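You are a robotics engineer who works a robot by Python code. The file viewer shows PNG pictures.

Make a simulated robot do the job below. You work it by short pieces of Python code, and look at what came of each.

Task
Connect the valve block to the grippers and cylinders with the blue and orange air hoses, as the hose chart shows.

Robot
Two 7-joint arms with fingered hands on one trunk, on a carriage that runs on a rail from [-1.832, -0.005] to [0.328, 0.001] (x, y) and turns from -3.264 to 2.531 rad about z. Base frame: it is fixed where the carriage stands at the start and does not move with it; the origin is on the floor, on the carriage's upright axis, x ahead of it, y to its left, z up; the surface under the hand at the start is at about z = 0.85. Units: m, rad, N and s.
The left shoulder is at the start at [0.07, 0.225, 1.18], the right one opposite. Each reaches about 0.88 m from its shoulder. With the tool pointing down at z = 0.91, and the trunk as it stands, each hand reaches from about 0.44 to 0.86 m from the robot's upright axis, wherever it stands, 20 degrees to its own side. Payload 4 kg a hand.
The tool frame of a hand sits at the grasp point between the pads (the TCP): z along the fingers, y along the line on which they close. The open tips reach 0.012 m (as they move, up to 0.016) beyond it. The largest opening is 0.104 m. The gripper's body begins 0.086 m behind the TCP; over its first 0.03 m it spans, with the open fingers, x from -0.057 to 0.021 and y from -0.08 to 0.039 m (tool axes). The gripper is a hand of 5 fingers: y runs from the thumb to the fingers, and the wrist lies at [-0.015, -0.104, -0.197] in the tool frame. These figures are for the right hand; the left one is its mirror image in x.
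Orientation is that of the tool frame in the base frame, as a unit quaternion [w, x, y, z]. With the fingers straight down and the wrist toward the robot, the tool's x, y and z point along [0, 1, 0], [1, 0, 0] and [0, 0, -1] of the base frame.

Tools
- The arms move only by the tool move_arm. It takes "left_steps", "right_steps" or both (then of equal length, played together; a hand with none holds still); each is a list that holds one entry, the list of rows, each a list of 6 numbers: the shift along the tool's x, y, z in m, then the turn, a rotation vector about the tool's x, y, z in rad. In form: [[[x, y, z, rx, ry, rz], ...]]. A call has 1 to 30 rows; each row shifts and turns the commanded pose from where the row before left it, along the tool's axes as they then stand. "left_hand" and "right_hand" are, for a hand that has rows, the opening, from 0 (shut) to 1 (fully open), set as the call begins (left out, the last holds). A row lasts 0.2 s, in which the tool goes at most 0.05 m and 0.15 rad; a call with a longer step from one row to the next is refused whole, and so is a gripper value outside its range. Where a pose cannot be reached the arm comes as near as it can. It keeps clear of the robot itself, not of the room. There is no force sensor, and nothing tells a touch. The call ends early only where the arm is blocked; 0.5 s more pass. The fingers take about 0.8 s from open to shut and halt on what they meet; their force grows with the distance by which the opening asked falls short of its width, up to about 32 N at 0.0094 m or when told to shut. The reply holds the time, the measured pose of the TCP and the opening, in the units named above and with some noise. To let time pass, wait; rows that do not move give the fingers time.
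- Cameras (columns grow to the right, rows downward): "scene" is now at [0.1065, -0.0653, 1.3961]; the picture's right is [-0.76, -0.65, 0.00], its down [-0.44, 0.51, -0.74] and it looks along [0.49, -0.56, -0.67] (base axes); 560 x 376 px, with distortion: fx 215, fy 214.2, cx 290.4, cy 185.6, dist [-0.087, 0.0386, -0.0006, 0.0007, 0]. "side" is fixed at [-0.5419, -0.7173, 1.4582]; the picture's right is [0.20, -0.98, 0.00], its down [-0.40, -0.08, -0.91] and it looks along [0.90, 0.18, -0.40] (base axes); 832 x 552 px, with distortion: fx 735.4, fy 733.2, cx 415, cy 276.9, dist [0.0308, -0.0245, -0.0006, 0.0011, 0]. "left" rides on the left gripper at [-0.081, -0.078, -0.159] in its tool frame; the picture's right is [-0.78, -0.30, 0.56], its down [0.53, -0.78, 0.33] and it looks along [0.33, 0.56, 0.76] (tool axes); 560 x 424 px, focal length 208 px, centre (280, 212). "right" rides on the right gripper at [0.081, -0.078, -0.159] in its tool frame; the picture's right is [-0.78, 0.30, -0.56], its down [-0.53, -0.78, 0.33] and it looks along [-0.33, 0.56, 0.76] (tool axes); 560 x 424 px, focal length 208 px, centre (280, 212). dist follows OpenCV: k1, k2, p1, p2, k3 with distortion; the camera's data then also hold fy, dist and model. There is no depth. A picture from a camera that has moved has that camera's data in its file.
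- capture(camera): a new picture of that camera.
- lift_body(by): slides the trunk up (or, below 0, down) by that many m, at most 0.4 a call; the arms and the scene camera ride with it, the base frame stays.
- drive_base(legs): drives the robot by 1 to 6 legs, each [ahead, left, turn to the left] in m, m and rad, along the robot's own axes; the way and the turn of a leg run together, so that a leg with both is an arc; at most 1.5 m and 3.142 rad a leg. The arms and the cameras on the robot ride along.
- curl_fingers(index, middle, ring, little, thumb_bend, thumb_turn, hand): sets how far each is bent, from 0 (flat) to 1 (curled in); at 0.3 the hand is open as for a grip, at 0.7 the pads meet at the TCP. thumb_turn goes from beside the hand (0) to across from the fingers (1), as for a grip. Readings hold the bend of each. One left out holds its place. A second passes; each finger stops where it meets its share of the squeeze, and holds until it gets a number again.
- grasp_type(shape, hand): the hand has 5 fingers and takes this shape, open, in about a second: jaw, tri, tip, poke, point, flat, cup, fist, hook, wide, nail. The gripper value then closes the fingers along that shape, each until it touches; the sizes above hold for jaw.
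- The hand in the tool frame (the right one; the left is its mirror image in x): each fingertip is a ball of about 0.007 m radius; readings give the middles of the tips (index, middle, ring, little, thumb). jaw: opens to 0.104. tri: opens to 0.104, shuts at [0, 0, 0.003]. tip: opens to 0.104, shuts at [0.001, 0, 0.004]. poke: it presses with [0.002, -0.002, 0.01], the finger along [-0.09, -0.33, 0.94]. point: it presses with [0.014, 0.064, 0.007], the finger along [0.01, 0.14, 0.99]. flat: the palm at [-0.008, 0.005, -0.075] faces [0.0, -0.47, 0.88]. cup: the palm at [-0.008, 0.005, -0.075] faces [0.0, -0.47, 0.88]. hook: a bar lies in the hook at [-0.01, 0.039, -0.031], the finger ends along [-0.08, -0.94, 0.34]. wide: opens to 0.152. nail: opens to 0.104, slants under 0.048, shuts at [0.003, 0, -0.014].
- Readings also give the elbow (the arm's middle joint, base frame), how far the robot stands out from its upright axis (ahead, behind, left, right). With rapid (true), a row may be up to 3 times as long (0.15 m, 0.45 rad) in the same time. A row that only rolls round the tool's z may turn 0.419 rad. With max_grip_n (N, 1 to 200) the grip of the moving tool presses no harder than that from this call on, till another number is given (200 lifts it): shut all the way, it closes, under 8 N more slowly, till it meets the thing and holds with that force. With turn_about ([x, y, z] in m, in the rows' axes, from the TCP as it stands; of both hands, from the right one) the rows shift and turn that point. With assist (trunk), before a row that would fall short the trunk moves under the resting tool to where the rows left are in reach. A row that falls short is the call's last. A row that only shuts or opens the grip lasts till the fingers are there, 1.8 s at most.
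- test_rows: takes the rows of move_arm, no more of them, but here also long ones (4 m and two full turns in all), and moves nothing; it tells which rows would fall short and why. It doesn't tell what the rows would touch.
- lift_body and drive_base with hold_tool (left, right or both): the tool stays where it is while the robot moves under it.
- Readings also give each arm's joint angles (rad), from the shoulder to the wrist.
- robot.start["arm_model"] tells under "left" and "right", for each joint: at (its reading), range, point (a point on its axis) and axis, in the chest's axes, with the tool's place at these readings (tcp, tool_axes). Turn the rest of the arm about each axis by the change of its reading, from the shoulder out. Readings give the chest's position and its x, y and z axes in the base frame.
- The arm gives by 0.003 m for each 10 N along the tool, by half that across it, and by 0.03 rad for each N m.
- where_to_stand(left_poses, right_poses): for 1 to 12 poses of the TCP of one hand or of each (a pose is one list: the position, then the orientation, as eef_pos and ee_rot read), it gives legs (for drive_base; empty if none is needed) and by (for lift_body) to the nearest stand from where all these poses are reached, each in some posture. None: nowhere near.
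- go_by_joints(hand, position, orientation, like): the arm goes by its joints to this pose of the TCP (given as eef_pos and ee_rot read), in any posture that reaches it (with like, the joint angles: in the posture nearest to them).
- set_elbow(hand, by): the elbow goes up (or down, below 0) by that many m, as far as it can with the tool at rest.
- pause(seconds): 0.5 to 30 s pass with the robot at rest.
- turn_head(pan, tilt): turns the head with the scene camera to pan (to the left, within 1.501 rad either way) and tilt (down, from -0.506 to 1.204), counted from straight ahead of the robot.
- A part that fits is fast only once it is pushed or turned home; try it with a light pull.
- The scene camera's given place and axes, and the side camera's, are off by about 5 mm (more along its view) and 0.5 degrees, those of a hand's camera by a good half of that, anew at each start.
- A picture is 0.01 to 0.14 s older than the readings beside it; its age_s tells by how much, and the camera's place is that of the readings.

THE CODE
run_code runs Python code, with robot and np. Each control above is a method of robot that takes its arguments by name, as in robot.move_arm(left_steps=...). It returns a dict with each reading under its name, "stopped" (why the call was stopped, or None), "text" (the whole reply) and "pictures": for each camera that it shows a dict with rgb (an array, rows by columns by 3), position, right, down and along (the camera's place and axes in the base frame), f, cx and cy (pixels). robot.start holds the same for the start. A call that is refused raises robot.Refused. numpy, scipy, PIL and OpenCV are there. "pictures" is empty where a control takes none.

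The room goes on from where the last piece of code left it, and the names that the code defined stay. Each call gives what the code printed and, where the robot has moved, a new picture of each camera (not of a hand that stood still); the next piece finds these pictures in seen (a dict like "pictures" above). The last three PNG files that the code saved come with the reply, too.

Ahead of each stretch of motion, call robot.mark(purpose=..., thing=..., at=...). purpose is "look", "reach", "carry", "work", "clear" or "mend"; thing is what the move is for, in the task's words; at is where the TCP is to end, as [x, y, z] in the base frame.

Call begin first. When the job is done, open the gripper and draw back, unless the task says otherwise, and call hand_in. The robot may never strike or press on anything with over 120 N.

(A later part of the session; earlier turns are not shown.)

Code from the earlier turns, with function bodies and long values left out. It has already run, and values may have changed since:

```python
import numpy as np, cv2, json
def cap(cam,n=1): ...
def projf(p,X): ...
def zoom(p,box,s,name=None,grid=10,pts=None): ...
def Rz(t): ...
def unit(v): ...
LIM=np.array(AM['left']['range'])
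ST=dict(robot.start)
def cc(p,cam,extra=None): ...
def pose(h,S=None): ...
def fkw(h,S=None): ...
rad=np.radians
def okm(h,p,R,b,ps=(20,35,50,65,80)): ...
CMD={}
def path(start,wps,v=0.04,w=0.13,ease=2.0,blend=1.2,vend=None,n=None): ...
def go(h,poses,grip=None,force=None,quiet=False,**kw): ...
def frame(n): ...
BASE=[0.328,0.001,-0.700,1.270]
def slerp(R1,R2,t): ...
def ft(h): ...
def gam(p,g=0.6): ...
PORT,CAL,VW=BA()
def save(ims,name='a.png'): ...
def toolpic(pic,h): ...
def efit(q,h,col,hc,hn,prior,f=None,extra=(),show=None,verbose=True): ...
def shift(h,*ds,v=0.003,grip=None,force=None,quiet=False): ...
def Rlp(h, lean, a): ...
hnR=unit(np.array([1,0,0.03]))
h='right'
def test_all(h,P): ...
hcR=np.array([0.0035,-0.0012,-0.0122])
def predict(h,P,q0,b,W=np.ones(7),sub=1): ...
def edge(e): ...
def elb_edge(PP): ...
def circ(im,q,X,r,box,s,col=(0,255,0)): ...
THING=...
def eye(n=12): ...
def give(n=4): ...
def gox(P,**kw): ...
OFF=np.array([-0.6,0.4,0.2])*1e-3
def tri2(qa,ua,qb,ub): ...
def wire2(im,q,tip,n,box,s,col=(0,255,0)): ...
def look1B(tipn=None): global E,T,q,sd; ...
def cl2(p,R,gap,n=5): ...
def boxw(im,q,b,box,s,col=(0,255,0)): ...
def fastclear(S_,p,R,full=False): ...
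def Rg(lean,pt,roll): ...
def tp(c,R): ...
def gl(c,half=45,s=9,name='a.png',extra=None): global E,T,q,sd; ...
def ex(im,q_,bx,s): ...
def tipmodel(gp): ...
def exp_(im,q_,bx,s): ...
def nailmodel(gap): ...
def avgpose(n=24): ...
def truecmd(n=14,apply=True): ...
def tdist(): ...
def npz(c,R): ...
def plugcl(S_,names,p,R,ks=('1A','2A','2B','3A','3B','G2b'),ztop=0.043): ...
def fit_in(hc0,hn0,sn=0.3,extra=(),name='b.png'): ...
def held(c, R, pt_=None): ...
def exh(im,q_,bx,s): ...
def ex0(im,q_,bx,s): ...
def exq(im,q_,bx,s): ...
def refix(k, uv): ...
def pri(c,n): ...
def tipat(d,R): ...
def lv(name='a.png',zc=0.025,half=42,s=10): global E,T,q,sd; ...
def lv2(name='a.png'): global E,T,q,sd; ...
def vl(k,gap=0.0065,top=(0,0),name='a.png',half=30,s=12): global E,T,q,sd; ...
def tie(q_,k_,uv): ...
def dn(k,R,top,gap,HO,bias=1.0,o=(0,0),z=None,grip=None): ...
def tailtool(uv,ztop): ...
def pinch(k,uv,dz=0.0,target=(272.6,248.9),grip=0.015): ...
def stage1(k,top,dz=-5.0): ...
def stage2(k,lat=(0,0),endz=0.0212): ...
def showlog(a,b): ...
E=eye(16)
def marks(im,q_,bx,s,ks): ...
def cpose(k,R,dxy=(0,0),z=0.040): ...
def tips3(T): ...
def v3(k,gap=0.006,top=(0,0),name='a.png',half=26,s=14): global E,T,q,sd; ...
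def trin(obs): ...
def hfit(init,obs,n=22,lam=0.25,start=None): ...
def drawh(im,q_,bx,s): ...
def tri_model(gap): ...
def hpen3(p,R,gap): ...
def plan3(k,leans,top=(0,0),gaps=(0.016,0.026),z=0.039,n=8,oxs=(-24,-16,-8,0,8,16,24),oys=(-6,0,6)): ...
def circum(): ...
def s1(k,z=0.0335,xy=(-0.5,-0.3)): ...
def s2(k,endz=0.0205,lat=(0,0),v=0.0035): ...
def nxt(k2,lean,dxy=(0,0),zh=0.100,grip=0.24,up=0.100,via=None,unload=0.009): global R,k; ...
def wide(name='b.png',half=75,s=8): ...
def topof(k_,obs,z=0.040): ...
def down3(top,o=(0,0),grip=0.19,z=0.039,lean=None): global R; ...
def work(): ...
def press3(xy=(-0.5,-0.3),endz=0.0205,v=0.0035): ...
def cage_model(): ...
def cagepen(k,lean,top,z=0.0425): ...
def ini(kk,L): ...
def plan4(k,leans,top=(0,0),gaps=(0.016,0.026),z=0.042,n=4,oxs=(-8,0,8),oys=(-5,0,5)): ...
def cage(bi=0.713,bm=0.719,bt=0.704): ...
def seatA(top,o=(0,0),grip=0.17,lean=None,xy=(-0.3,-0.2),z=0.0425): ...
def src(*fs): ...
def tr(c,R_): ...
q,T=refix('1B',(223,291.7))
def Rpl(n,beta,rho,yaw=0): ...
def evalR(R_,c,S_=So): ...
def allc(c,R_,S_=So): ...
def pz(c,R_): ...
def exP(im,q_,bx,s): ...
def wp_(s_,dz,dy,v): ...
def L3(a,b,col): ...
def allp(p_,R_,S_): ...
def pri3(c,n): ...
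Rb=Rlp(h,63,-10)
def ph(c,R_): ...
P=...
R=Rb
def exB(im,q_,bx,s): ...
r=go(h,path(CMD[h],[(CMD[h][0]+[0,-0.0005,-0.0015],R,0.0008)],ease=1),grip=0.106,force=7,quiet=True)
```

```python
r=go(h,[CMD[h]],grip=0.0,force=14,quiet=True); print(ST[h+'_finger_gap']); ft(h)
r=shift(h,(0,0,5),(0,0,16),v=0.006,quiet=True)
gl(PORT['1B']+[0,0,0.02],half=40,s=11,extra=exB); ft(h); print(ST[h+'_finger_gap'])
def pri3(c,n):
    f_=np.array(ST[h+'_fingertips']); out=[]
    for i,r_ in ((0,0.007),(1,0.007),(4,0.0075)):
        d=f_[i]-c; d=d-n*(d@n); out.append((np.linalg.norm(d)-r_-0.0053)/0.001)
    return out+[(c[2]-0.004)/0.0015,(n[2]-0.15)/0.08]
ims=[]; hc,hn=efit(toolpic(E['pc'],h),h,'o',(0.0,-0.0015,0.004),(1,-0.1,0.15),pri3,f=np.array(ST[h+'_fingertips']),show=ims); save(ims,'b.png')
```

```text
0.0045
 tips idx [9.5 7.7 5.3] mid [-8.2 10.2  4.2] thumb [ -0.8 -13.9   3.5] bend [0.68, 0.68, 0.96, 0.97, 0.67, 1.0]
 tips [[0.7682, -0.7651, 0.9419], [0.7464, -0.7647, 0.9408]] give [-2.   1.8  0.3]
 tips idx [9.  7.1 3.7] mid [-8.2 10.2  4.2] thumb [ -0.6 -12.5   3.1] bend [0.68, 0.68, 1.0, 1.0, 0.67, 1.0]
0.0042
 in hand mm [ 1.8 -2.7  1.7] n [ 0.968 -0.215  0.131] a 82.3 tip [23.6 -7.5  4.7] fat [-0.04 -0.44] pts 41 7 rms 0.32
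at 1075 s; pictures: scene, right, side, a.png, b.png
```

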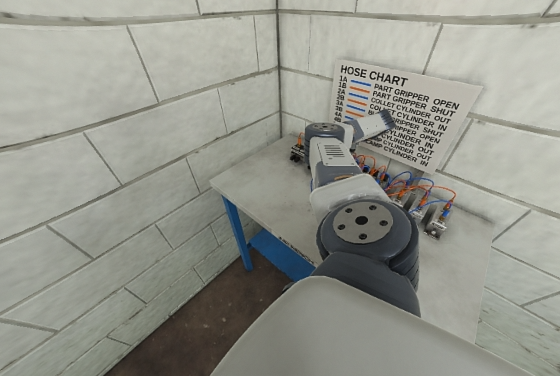

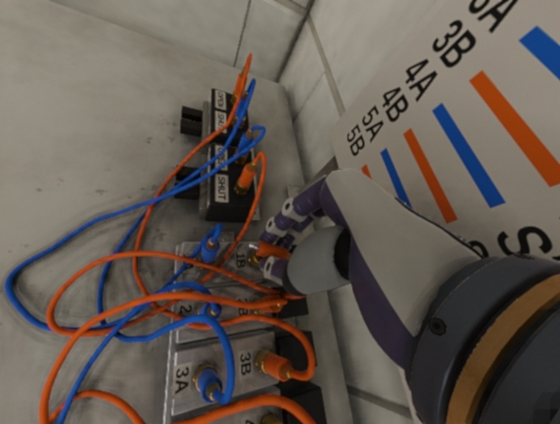

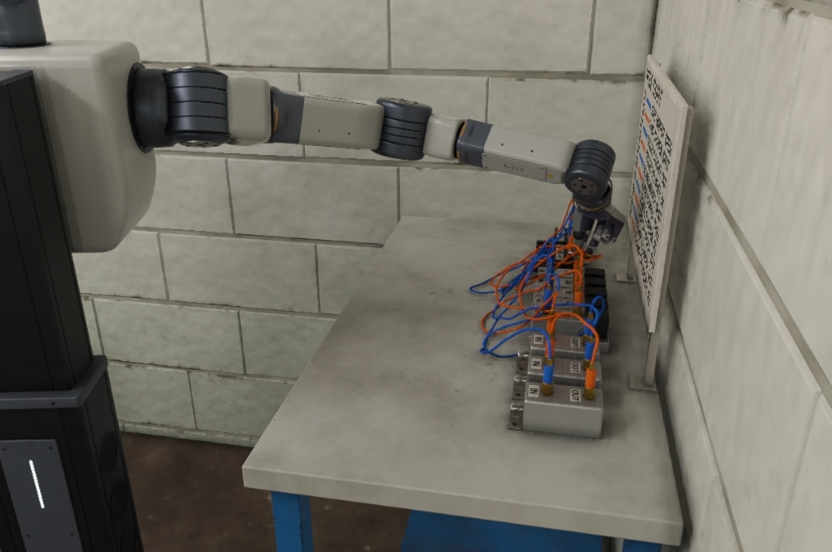

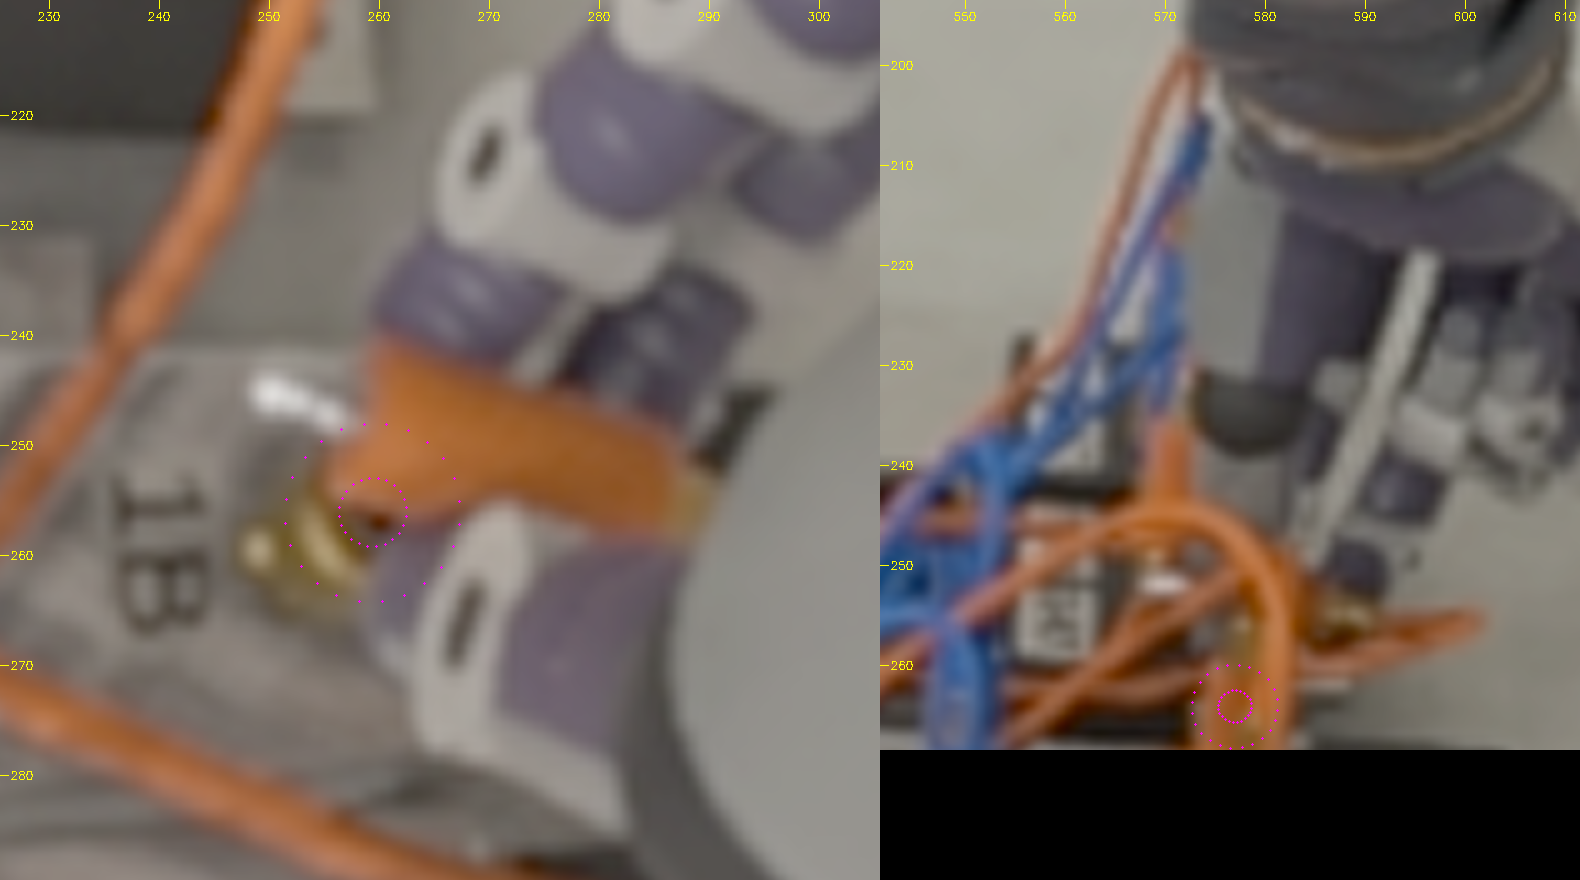

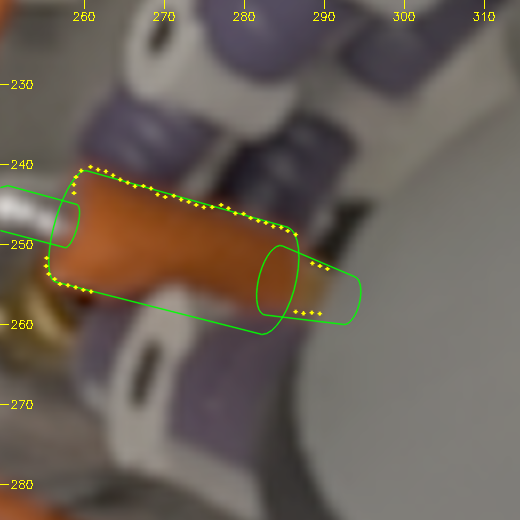

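```python
sd=cc(cap('side',40),'side',VW['side']); b2=(560,240,605,270); i2=zoom(gam(sd,.7),b2,22,grid=5); bx=(240,230,300,270); i1=zoom(gam(q,.6),bx,16,grid=5)
def wireH(im,q_,bx,s,T_,hc,hn,col=(0,255,0)):
    c_=T_[0]+T_[1]@hc; n_=T_[1]@hn; a_,b_=frame(n_); t_=np.linspace(0,6.28,20)
    for s_,r_ in ((0.0125,0.00575),(-0.0125,0.00575),(0.0225,0.002),(-0.0225,0.003)):
        for a,b in projf(q_,c_+n_*s_+r_*(np.cos(t_)[:,None]*a_+np.sin(t_)[:,None]*b_)): cv2.circle(im,(int(round((a-bx[0]+.5)*s)),int(round((b-bx[1]+.5)*s))),1,col,-1)
wireH(i1,q,bx,16,T,hc,hn); wireH(i2,sd,b2,22,T,hc,hn); save([i1,i2],'a.png'); print(pose(h)[0]-CMD[h][0],fkw(h)[0]-CMD[h][0],E['d'],E['rot'])
```

```text
[-0.0015  0.0019  0.0011] [-0.0037  0.0026 -0.0002] [-1.0039  3.2105  0.4999] [-0.1654  0.1442  0.007 ]
at 1075 s; pictures: a.png
```

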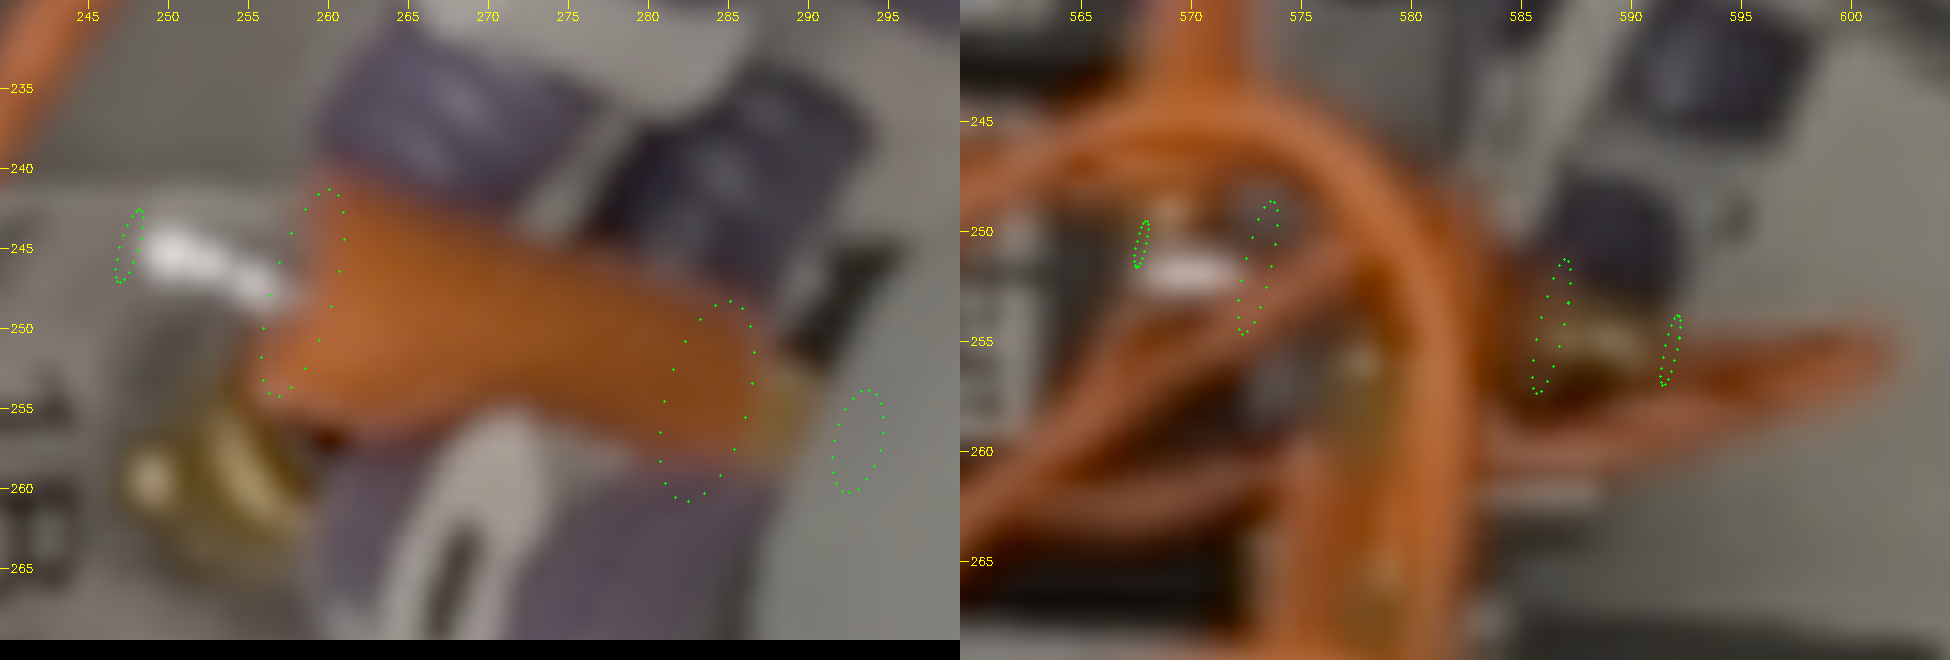

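```python
truecmd(); print(give(0)[0].round(1))
Tm=(CMD[h][0]+OFF+give(0)[0]*1e-3*0.7,CMD[h][1])
def pri4(c,n):
    f_=np.array(ST[h+'_fingertips']); out=[]; ds=[]
    for i,r_ in ((0,0.007),(1,0.007),(4,0.0075)):
        d=f_[i]-c; d=d-n*(d@n); ds.append(np.linalg.norm(d)-r_)
    ds=np.array(ds); out=list((ds-ds.mean())/0.0008)
    for s_,uv in ((0.0175,(569.5,251.9)),(-0.0175,(588.3,254.9))): out+=list((projf(sd,Tm[0]+Tm[1]@(c+n*s_))[0]-uv)/np.array([1.0,0.4]))
    return out
ims=[]; hc,hn=efit(toolpic(E['pc'],h),h,'o',hc,hn,pri4,f=np.array(ST[h+'_fingertips']),show=ims,extra=[(0.0175,np.array([252.7,246.2]),0.7)]); print(np.round(pri4(hc,hn),1))
S3_,names=tri_model(0.008); S3_=S3_.copy()
def Rup(hn,lean,tx=0,ty=0):
    "plug axis straight down, tool -z toward azimuth lean; tx: plug top toward the hand's far side, ty: roll"
    e1=unit(hn); e3=unit(np.array([0,0,1.])-e1*e1[2]); e2=np.cross(e3,e1); W_=Rlp(h,lean,90-tx)@Rz(rad(ty)); return W_@np.stack([e1,e2,e3],0)
for tx,ty in ((0,0),(3,0),(0,-3),(0,3),(3,-3),(5,0),(0,-6)):
  for L_ in (74,78,82,86):
    R_=Rup(hn,L_,tx,ty); p_=PORT['1B']+[0,0,0.0125+0.005]-R_@hc; print(tx,ty,L_,[x for x in allp(p_,R_,S3_) if x[1] not in('plug','ends','1B')][:3],okm(h,p_,R_,BASE))
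```

```text
70 resid 0.00031 true-CMD [-0.91  2.07  1.15] [0.03 0.07 0.03]
[-1.1 -0.2 -0.9]
 in hand mm [ 1.6 -2.3  2.6] n [ 0.964 -0.207  0.164] a 80.3 tip [23.3 -6.9  6.3] fat [-0.05 -0.44] pts 42 7 rms 0.39
[ 0.3  0.3 -0.6 -0.1  0.  -0.1  0.6]
0 0 74 [(-6.7, 'G2hose', 'index'), (-5.2, '1A', 'thumb'), (-0.8, 'table', 'cam')] 5
0 0 78 [(-5.9, 'G2hose', 'index'), (-1.8, '1A', 'thumb'), (-0.8, 'table', 'cam')] 5
0 0 82 [(-4.1, 'G2hose', 'index'), (-0.8, 'table', 'cam'), (1.6, '1A', 'thumb')] 5
0 0 86 [(-3.8, 'G2hose', 'index'), (-0.8, 'table', 'cam'), (3.4, '2A', 'thumb')] 6
3 0 74 [(-6.2, 'G2hose', 'index'), (-5.2, '1A', 'thumb'), (9.0, 'table', 'cam')] 5
3 0 78 [(-5.0, 'G2hose', 'index'), (-1.8, '1A', 'thumb'), (9.0, 'table', 'cam')] 5
3 0 82 [(-3.5, 'G2hose', 'index'), (1.6, '1A', 'thumb'), (7.3, '2A', 'thumb')] 5
3 0 86 [(-3.3, 'G2hose', 'index'), (3.3, '2A', 'thumb'), (5.0, '1A', 'thumb')] 6
0 -3 74 [(-8.1, 'G2hose', 'index'), (-5.4, '1A', 'thumb'), (2.6, 'table', 'cam')] 5
0 -3 78 [(-6.9, 'G2hose', 'index'), (-2.1, '1A', 'thumb'), (2.6, 'table', 'cam')] 5
0 -3 82 [(-5.1, 'G2hose', 'index'), (1.3, '1A', 'thumb'), (2.6, 'table', 'cam')] 5
0 -3 86 [(-4.5, 'G2hose', 'index'), (2.6, 'table', 'cam'), (3.7, '2A', 'thumb')] 5
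0 3 74 [(-5.9, 'G2hose', 'index'), (-5.0, '1A', 'thumb'), (-4.1, 'table', 'cam')] 5
0 3 78 [(-4.6, 'G2hose', 'index'), (-4.1, 'table', 'cam'), (-1.7, '1A', 'thumb')] 5
0 3 82 [(-4.1, 'table', 'cam'), (-3.2, 'G2hose', 'index'), (1.7, '1A', 'thumb')] 5
0 3 86 [(-4.1, 'table', 'cam'), (-2.8, 'G2hose', 'index'), (3.3, '2A', 'thumb')] 5
3 -3 74 [(-7.1, 'G2hose', 'index'), (-5.4, '1A', 'thumb'), (12.5, 'table', 'cam')] 5
3 -3 78 [(-6.2, 'G2hose', 'index'), (-2.1, '1A', 'thumb'), (11.1, '2A', 'thumb')] 5
3 -3 82 [(-4.3, 'G2hose', 'index'), (1.4, '1A', 'thumb'), (7.5, '2A', 'thumb')] 5
3 -3 86 [(-4.1, 'G2hose', 'index'), (3.5, '2A', 'thumb'), (4.8, '1A', 'thumb')] 6
5 0 74 [(-5.8, 'G2hose', 'index'), (-5.2, '1A', 'thumb'), (14.5, '2A', 'thumb')] 5
5 0 78 [(-4.4, 'G2hose', 'index'), (-1.8, '1A', 'thumb'), (10.8, '2A', 'thumb')] 5
5 0 82 [(-3.2, 'G2hose', 'index'), (1.6, '1A', 'thumb'), (7.3, '2A', 'thumb')] 5
5 0 86 [(-2.9, 'G2hose', 'index'), (3.2, '2A', 'thumb'), (5.0, '1A', 'thumb')] 6
0 -6 74 [(-9.2, 'G2hose', 'index'), (-5.7, '1A', 'thumb'), (6.3, 'table', 'cam')] 5
0 -6 78 [(-7.4, 'G2hose', 'index'), (-2.4, '1A', 'thumb'), (6.3, 'table', 'cam')] 5
0 -6 82 [(-6.1, 'G2hose', 'index'), (1.0, '1A', 'thumb'), (6.3, 'table', 'cam')] 5
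0 -6 86 [(-5.0, 'G2hose', 'index'), (4.0, '2A', 'thumb'), (4.4, '1A', 'thumb')] 6
at 1075 s; pictures: scene, side
```

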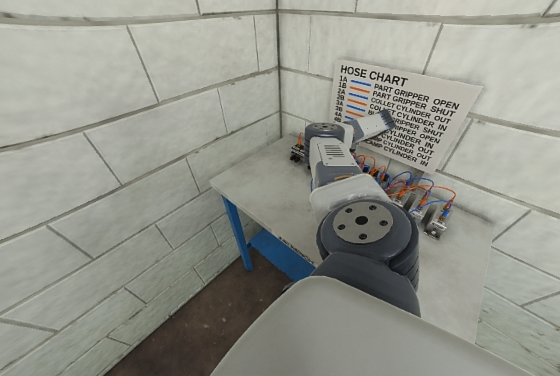

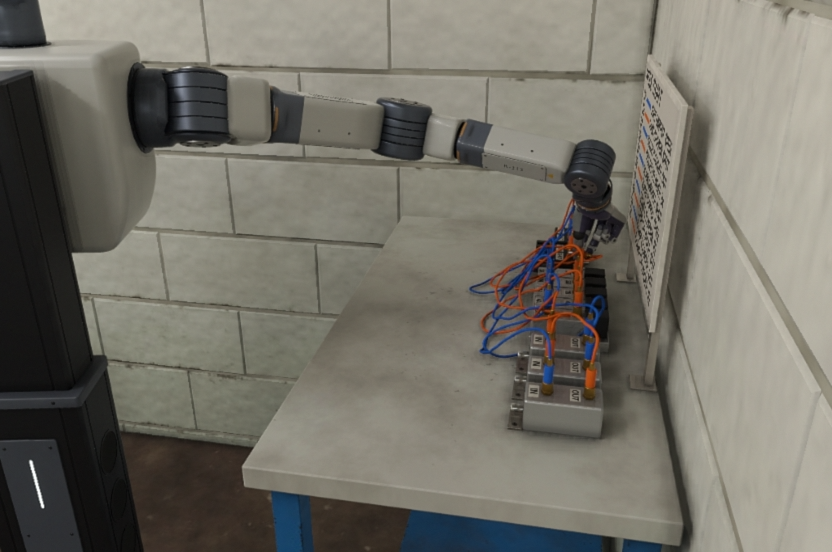

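```python
Ri=Rup(hn,84,3,0)
def ph(c,R_): return (np.array(c)-R_@hc-OFF,R_)
R0=CMD[h][1]; c_1=PORT['1B']
P=path(CMD[h],[ph(c_1+[0.002,0.0,0.040],slerp(R0,Ri,0.2))+(0.012,),ph(c_1+[0.002,0.002,0.056],slerp(R0,Ri,0.6))+(0.012,),ph(c_1+[0,0,0.060],Ri)+(0.012,)],ease=1.5,w=0.10)
print(len(P),test_all(h,P)[:200]); 
for p_,R_ in P[::2]: print((p_+OFF+R_@hc-c_1).round(3),[x for x in allp(p_+OFF,R_,S3_) if x[1] not in('plug','ends','1B')][:3])
P2=path(P[-1],[ph(c_1+[0,0,0.0125],Ri)],v=0.01)
print('elbow-edge',elb_edge(P+P2)); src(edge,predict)
for x in predict(h,P+P2,ST[h+'_joint angles'],BASE,np.ones(7))[::3]: print(np.round(x[0],2),np.round(x[1],3))
print(LIM.round(2).tolist())
```

```text
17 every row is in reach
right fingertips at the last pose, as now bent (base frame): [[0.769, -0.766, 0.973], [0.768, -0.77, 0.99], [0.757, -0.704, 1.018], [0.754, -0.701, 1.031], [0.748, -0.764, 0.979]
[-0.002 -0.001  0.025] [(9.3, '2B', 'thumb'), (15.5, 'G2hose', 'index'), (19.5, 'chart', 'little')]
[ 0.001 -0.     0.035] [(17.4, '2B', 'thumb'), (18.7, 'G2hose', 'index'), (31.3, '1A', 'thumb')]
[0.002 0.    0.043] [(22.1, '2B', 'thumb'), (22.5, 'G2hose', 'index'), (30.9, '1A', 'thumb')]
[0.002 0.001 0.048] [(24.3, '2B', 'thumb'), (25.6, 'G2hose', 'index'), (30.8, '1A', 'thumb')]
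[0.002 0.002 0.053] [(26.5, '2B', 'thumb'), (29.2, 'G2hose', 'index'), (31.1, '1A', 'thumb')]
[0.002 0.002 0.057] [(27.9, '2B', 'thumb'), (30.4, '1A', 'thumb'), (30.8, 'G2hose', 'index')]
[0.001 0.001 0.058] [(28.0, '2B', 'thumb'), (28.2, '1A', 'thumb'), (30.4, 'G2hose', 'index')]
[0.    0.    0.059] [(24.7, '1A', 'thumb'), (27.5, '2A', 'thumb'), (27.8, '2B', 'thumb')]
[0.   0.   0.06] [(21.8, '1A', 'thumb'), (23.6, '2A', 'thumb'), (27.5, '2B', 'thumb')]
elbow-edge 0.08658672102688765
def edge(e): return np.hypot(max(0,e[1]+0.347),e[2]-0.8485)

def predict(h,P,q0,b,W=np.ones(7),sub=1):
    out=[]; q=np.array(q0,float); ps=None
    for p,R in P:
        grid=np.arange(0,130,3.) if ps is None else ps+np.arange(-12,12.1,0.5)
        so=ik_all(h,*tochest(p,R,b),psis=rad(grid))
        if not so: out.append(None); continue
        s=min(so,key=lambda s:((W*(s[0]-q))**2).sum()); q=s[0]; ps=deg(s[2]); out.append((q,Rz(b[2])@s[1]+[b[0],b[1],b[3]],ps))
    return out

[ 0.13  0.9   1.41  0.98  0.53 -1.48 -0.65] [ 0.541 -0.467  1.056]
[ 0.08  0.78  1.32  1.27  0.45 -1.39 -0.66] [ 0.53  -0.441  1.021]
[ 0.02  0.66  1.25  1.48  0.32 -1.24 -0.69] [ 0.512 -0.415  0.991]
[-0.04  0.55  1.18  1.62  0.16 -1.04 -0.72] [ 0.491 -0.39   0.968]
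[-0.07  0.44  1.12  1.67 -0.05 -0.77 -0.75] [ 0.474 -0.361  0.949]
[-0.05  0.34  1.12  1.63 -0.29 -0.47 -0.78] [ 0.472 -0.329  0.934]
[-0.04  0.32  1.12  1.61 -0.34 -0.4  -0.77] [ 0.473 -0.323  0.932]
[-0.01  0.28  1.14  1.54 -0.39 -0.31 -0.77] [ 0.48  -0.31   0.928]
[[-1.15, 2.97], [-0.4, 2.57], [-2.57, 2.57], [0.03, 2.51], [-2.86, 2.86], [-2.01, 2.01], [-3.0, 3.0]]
at 1075 s; pictures: scene, side
```

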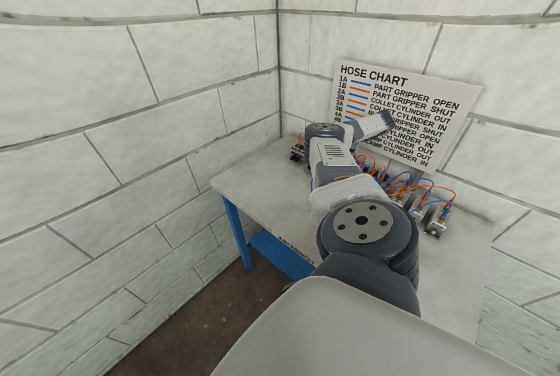

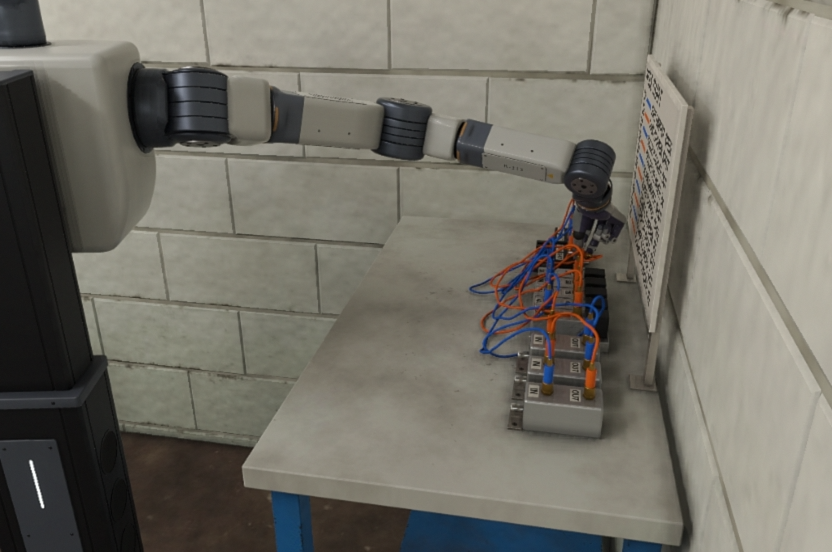

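```python
robot.mark(purpose='carry',thing=THING['1B'],at=[float(x) for x in ph(c_1+[0,0,0.0125],Ri)[0]])
r=go(h,P); R=Ri; print(r['stopped']); k='1B'
E=eye(14); ims=[]; ft(h); print(ST[h+'_finger_gap'])
def pri5(c,n):
    f_=np.array(ST[h+'_fingertips']); ds=[]
    for i,r_ in ((0,0.007),(1,0.007),(4,0.0075)):
        d=f_[i]-c; d=d-n*(d@n); ds.append(np.linalg.norm(d)-r_)
    ds=np.array(ds); return list((ds-ds.mean())/0.0012)+[(c[2]-hcR[2])/0.001,(n[2]-hnR[2])/0.04]
hcR,hnR=hc.copy(),hn.copy(); hc2,hn2=efit(toolpic(E['pc'],h),h,'o',hc,hn,pri5,f=np.array(ST[h+'_fingertips']),show=ims); save(ims,'b.png')
lv()
```

```text
t=1079.2 right at [ 0.761  -0.7638  0.9822] meas-cmd [ 0.5375 -0.9383  0.6621] [0.28 0.34 0.03] fk-cmd [-2.1  0.7  0.4] gap 0.0042 q [0.59, 0.199, 1.614, 1.623, 0.513, -0.518, -2.367] elbow [0.6473, -0.2409, 0.9729] chest z 1.25
None
 tips idx [8.2 7.6 4.8] mid [-7.5  8.5  3.7] thumb [ -0.2 -13.4   2.4] bend [0.68, 0.68, 1.0, 1.0, 0.67, 1.0]
0.0042
 in hand mm [ 1.9 -1.2  1.7] n [ 0.976 -0.131  0.171] a 80.1 tip [23.9 -4.2  5.5] fat [-0.83  0.02] pts 30 4 rms 0.18
handfix [ 0.7  0.1 -0.7] [-0.01  0.1  -0.08] [('G1b', [-0.1, 0.2]), ('G2b', [-1.0, -0.6]), ('1B', [0.6, -0.1]), ('3B', [0.0, 0.1])]
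 fix [ 0.6 -0.2 -0.5] give [-0.2 -0.5  0.4] tip-port [ 0.7  1.  37. ]
at 1079 s; pictures: scene, right, side, b.png, a.png
```

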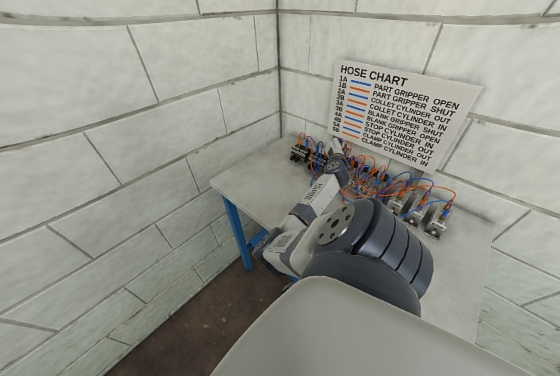

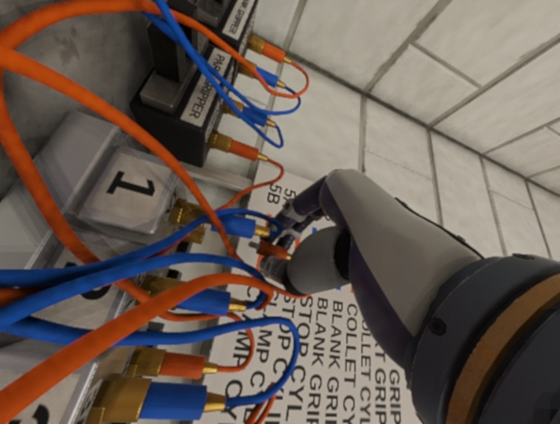

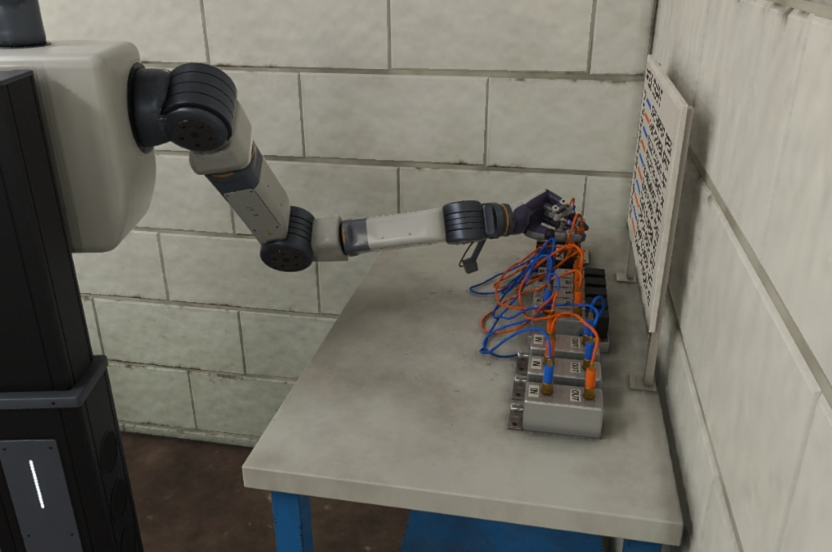

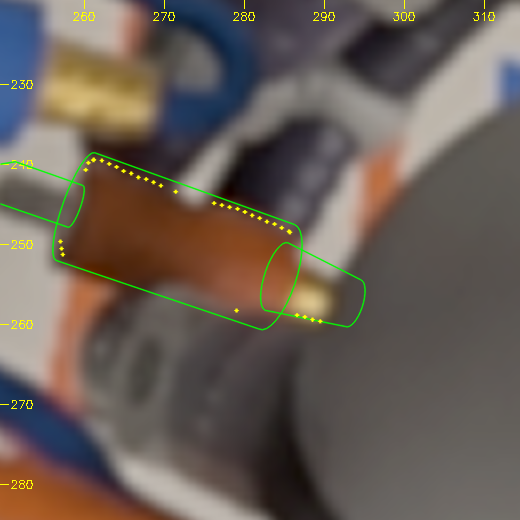

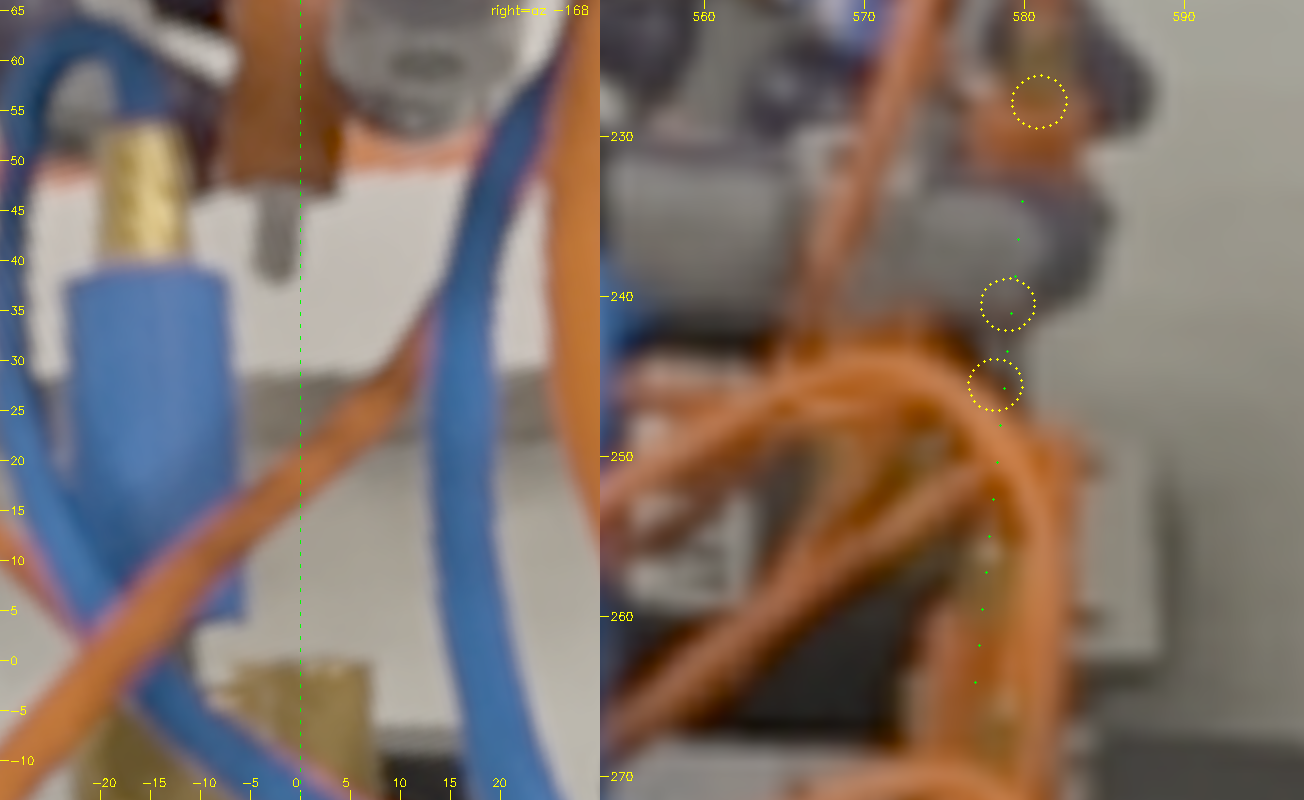

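```python
hcR=np.array([0.0016,-0.002,0.0025])
def pri5(c,n):
    f_=np.array(ST[h+'_fingertips']); ds=[]
    for i,r_ in ((0,0.007),(1,0.007),(4,0.0075)):
        d=f_[i]-c; d=d-n*(d@n); ds.append(np.linalg.norm(d)-r_)
    ds=np.array(ds); out=list((ds-ds.mean())/0.0015)+[(c[2]-hcR[2])/0.001,(n[2]-hnR[2])/0.04]
    out+=[(projf(sd,T[0]+T[1]@(c-n*0.010))[0][0]-580.4)/0.5]
    return out
tipuv=projf(toolpic(E['pc'],h),T[1].T@(PORT['1B']+np.array([np.cos(rad(12)),np.sin(rad(12)),0])*0.0024+[0,0,0.0395]-T[0]))[0]; print(tipuv)
hc,hn=efit(toolpic(E['pc'],h),h,'o',hc2,hn2,pri5,f=np.array(ST[h+'_fingertips']),extra=[(0.0205,tipuv,0.4)])
print('tip-port',((T[0]+T[1]@(hc+hn*0.0225)-PORT['1B'])*1e3).round(1))
FIX=T[0]-CMD[h][0]-OFF
Ri=Rup(hn,84,2,0); TIPT=hc+hn*0.0225
def tipat(d,R_): return (PORT['1B']+np.array(d)*1e-3-R_@TIPT-OFF-FIX*0.7,R_)
for z_ in (10,-4,-10): 
    p_,R_=tipat((0,0,z_),Ri); print(z_,[x for x in allp(p_+OFF,R_,S3_) if x[1] not in('plug','ends','1B')][:4])
P=path(CMD[h],[tipat((0,0,22),Ri)+(0.008,),tipat((0,0,9),Ri)+(0.006,)],ease=1.2,w=0.05)
r=gox(P); R=Ri; lv(); ft(h)
```

```text
[250.3909 243.8247]
 in hand mm [ 1.7 -1.3  2.1] n [ 0.977 -0.145  0.157] a 80.9 tip [23.7 -4.6  5.6] fat [-0.68 -0.01] pts 30 4 rms 0.21
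tip-port [ 3.2  1.4 37.2]
10 [(4.1, '2A', 'thumb'), (5.4, '1A', 'thumb'), (7.4, 'G2hose', 'index'), (15.8, '2B', 'thumb')]
-4 [(-3.0, 'G2hose', 'index'), (3.3, '2A', 'thumb'), (5.1, '1A', 'thumb'), (9.8, 'table', 'cam')]
-10 [(-7.5, 'G2hose', 'index'), (3.3, '2A', 'thumb'), (3.8, 'table', 'cam'), (4.3, '1A', 'ring')]
t=1080.7 right at [ 0.759  -0.763   0.9556] meas-cmd [-0.0417  0.8468  2.4619] [ 0.47  0.21 -0.23] fk-cmd [0.1 0.2 2.1] gap 0.0042 q [0.522, 0.194, 1.6, 1.564, 0.56, -0.466, -2.414] elbow [0.6266, -0.2448, 0.965] chest z 1.2498
handfix [0.4 0.  0.5] [ 0.1   0.29 -0.08] [('G2b', [-1.7, -0.3]), ('3A', [1.4, -0.0]), ('1B', [0.1, -0.1]), ('3B', [-1.0, 0.1])]
 fix [0.7 0.1 1.5] give [0.6 0.1 2.1] tip-port [ 0.2  0.3 10.9]
 tips idx [9.2 6.7 5.6] mid [-8.3 10.5  4.4] thumb [ -0.9 -12.9   2.9] bend [0.68, 0.68, 1.0, 1.0, 0.67, 1.0]
at 1081 s; pictures: scene, right, side, a.png
```

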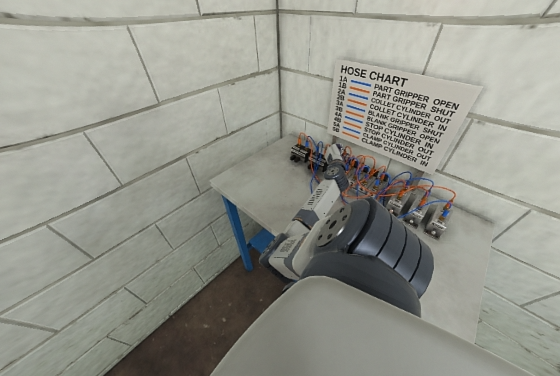

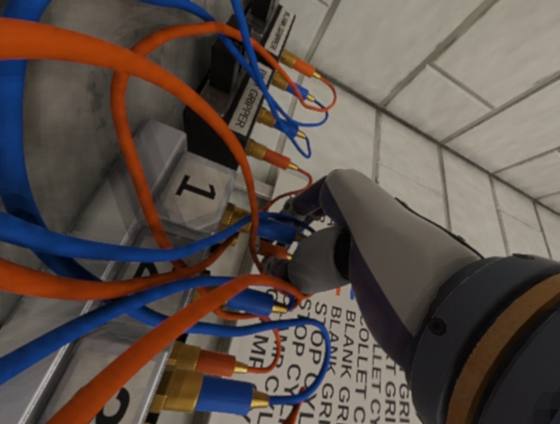

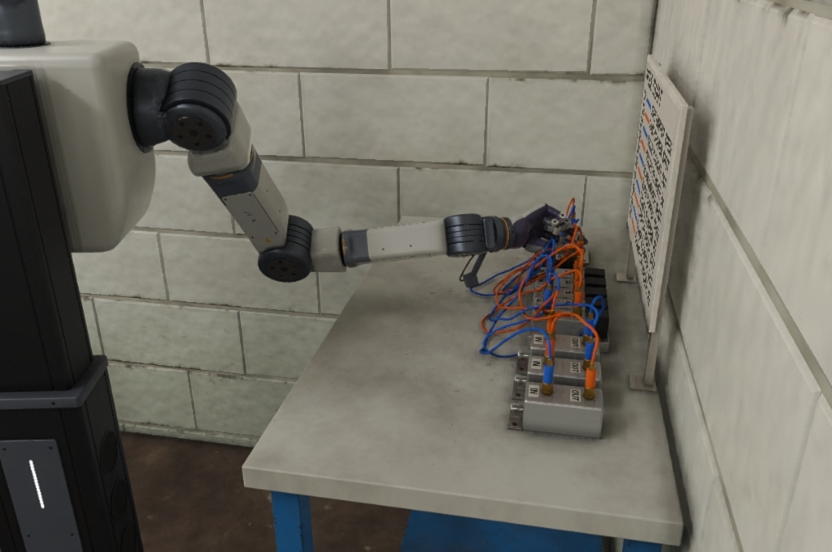

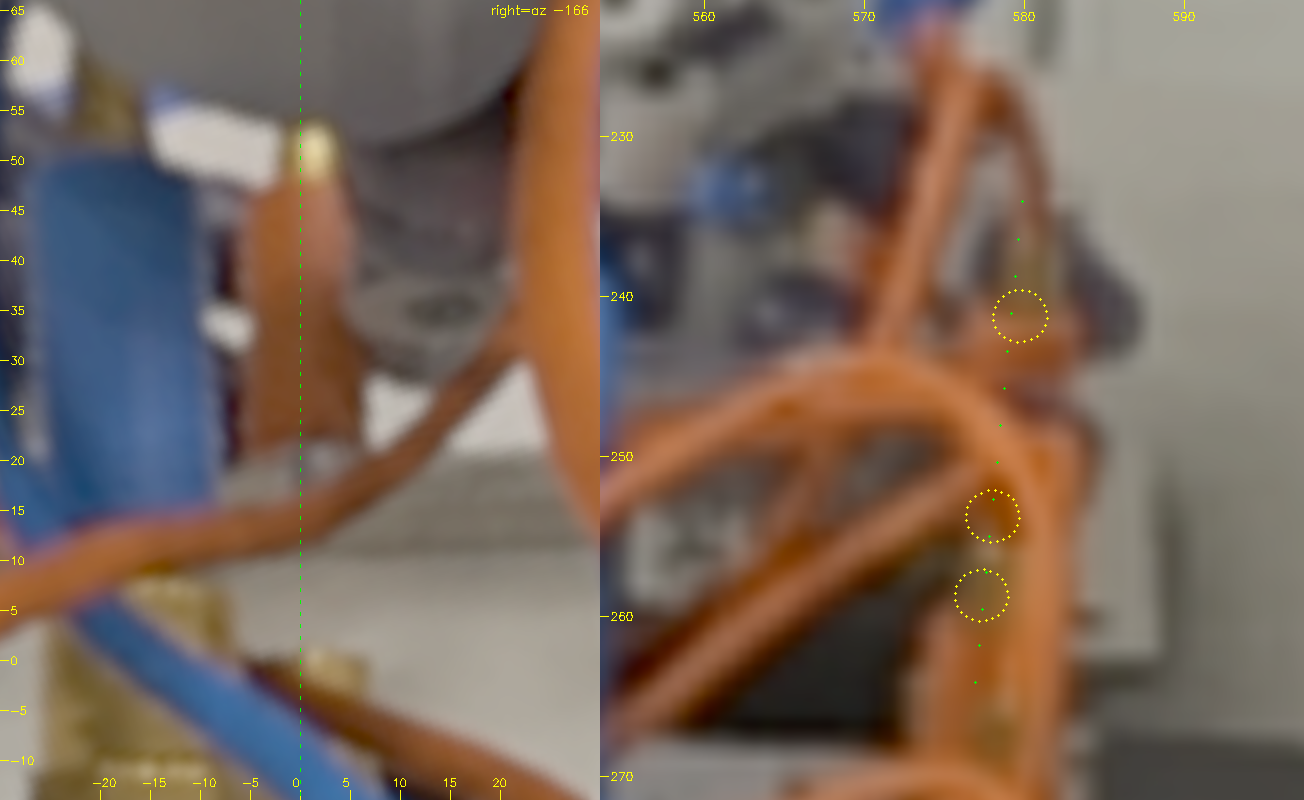

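```python
robot.mark(purpose='work',thing=THING['1B']+': push it into the port',at=[float(x) for x in tipat((0,0,-10),Ri)[0]])
P=path(CMD[h],[tipat((0.6,0,1),Ri)+(0.004,),tipat((0.6,0,-4.5),Ri)+(0.002,)],ease=1.0)
r=go(h,P,grip=0.0,force=22); lv(); ft(h)
```

```text
t=1082.5 right at [ 0.7602 -0.7642  0.9408] meas-cmd [ 0.5583 -0.3532  1.1619] [ 0.34 -0.13 -0.27] fk-cmd [ 0.1 -0.8 -0.6] gap 0.0 q [0.475, 0.188, 1.581, 1.525, 0.618, -0.415, -2.423] elbow [0.6158, -0.2444, 0.9584] chest z 1.2499
handfix [-0.4 -0.6  0.1] [-0.   -0.   -0.01] [('G1b', [-0.0, 0.0])]
 fix [ 0.1 -1.1  0.1] give [ 0.9 -1.   0.1] tip-port [ 0.2 -1.  -4. ]
 tips idx [8.2 1.3 4.3] mid [-8.6  6.   3.5] thumb [-2.5 -3.9  1.3] bend [0.71, 0.71, 1.0, 1.0, 0.72, 1.0]
at 1085 s; pictures: scene, right, side, a.png
```

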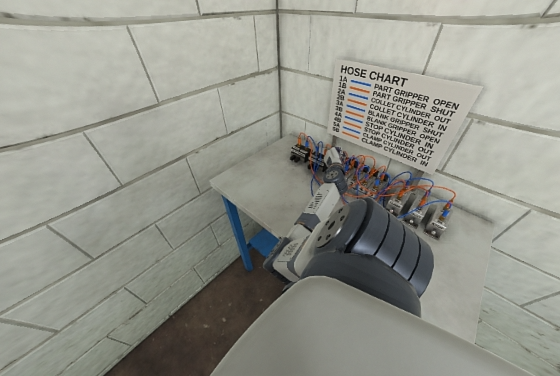

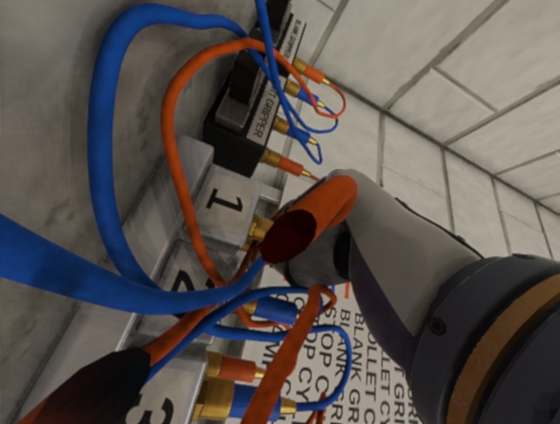

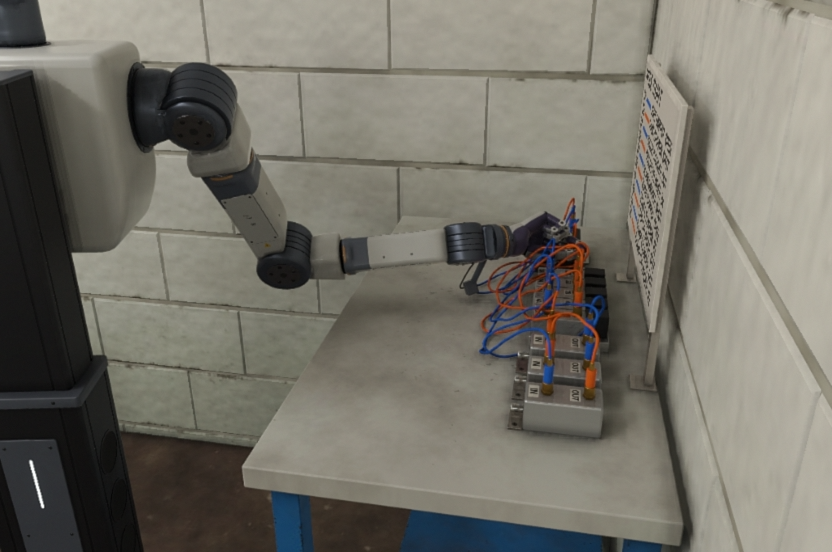

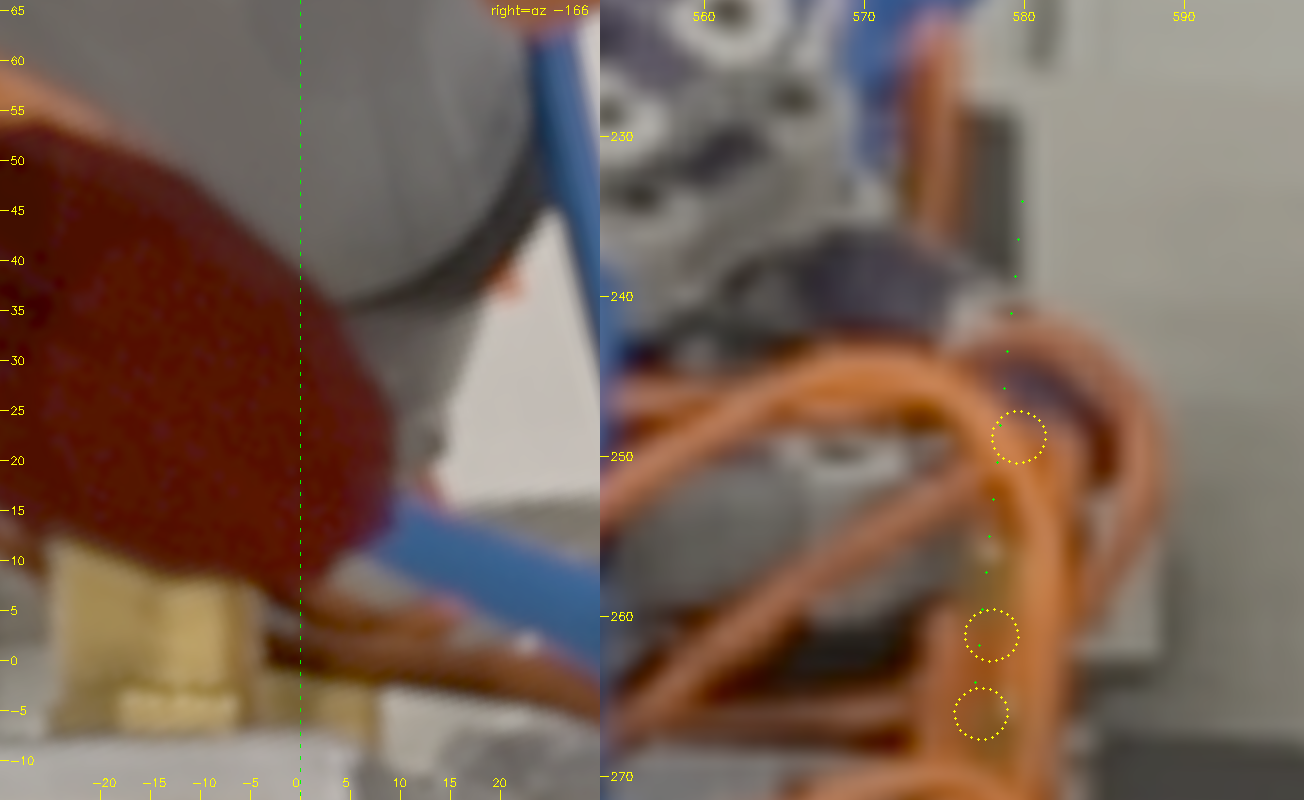

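```python
sd=cc(cap('side',40),'side',VW['side']); b2=(535,215,615,290); i2=zoom(gam(sd,.7),b2,13,grid=10)
ph_=cap(h,12); i1=zoom(gam(ph_,.5),(200,170,360,340),6,grid=10); save([i1,i2],'a.png')
sc=cap('scene',30); save([zoom(gam(sc,.7),(300,130,380,200),14,grid=10)],'b.png')
```

```text
at 1085 s; pictures: a.png, b.png
```

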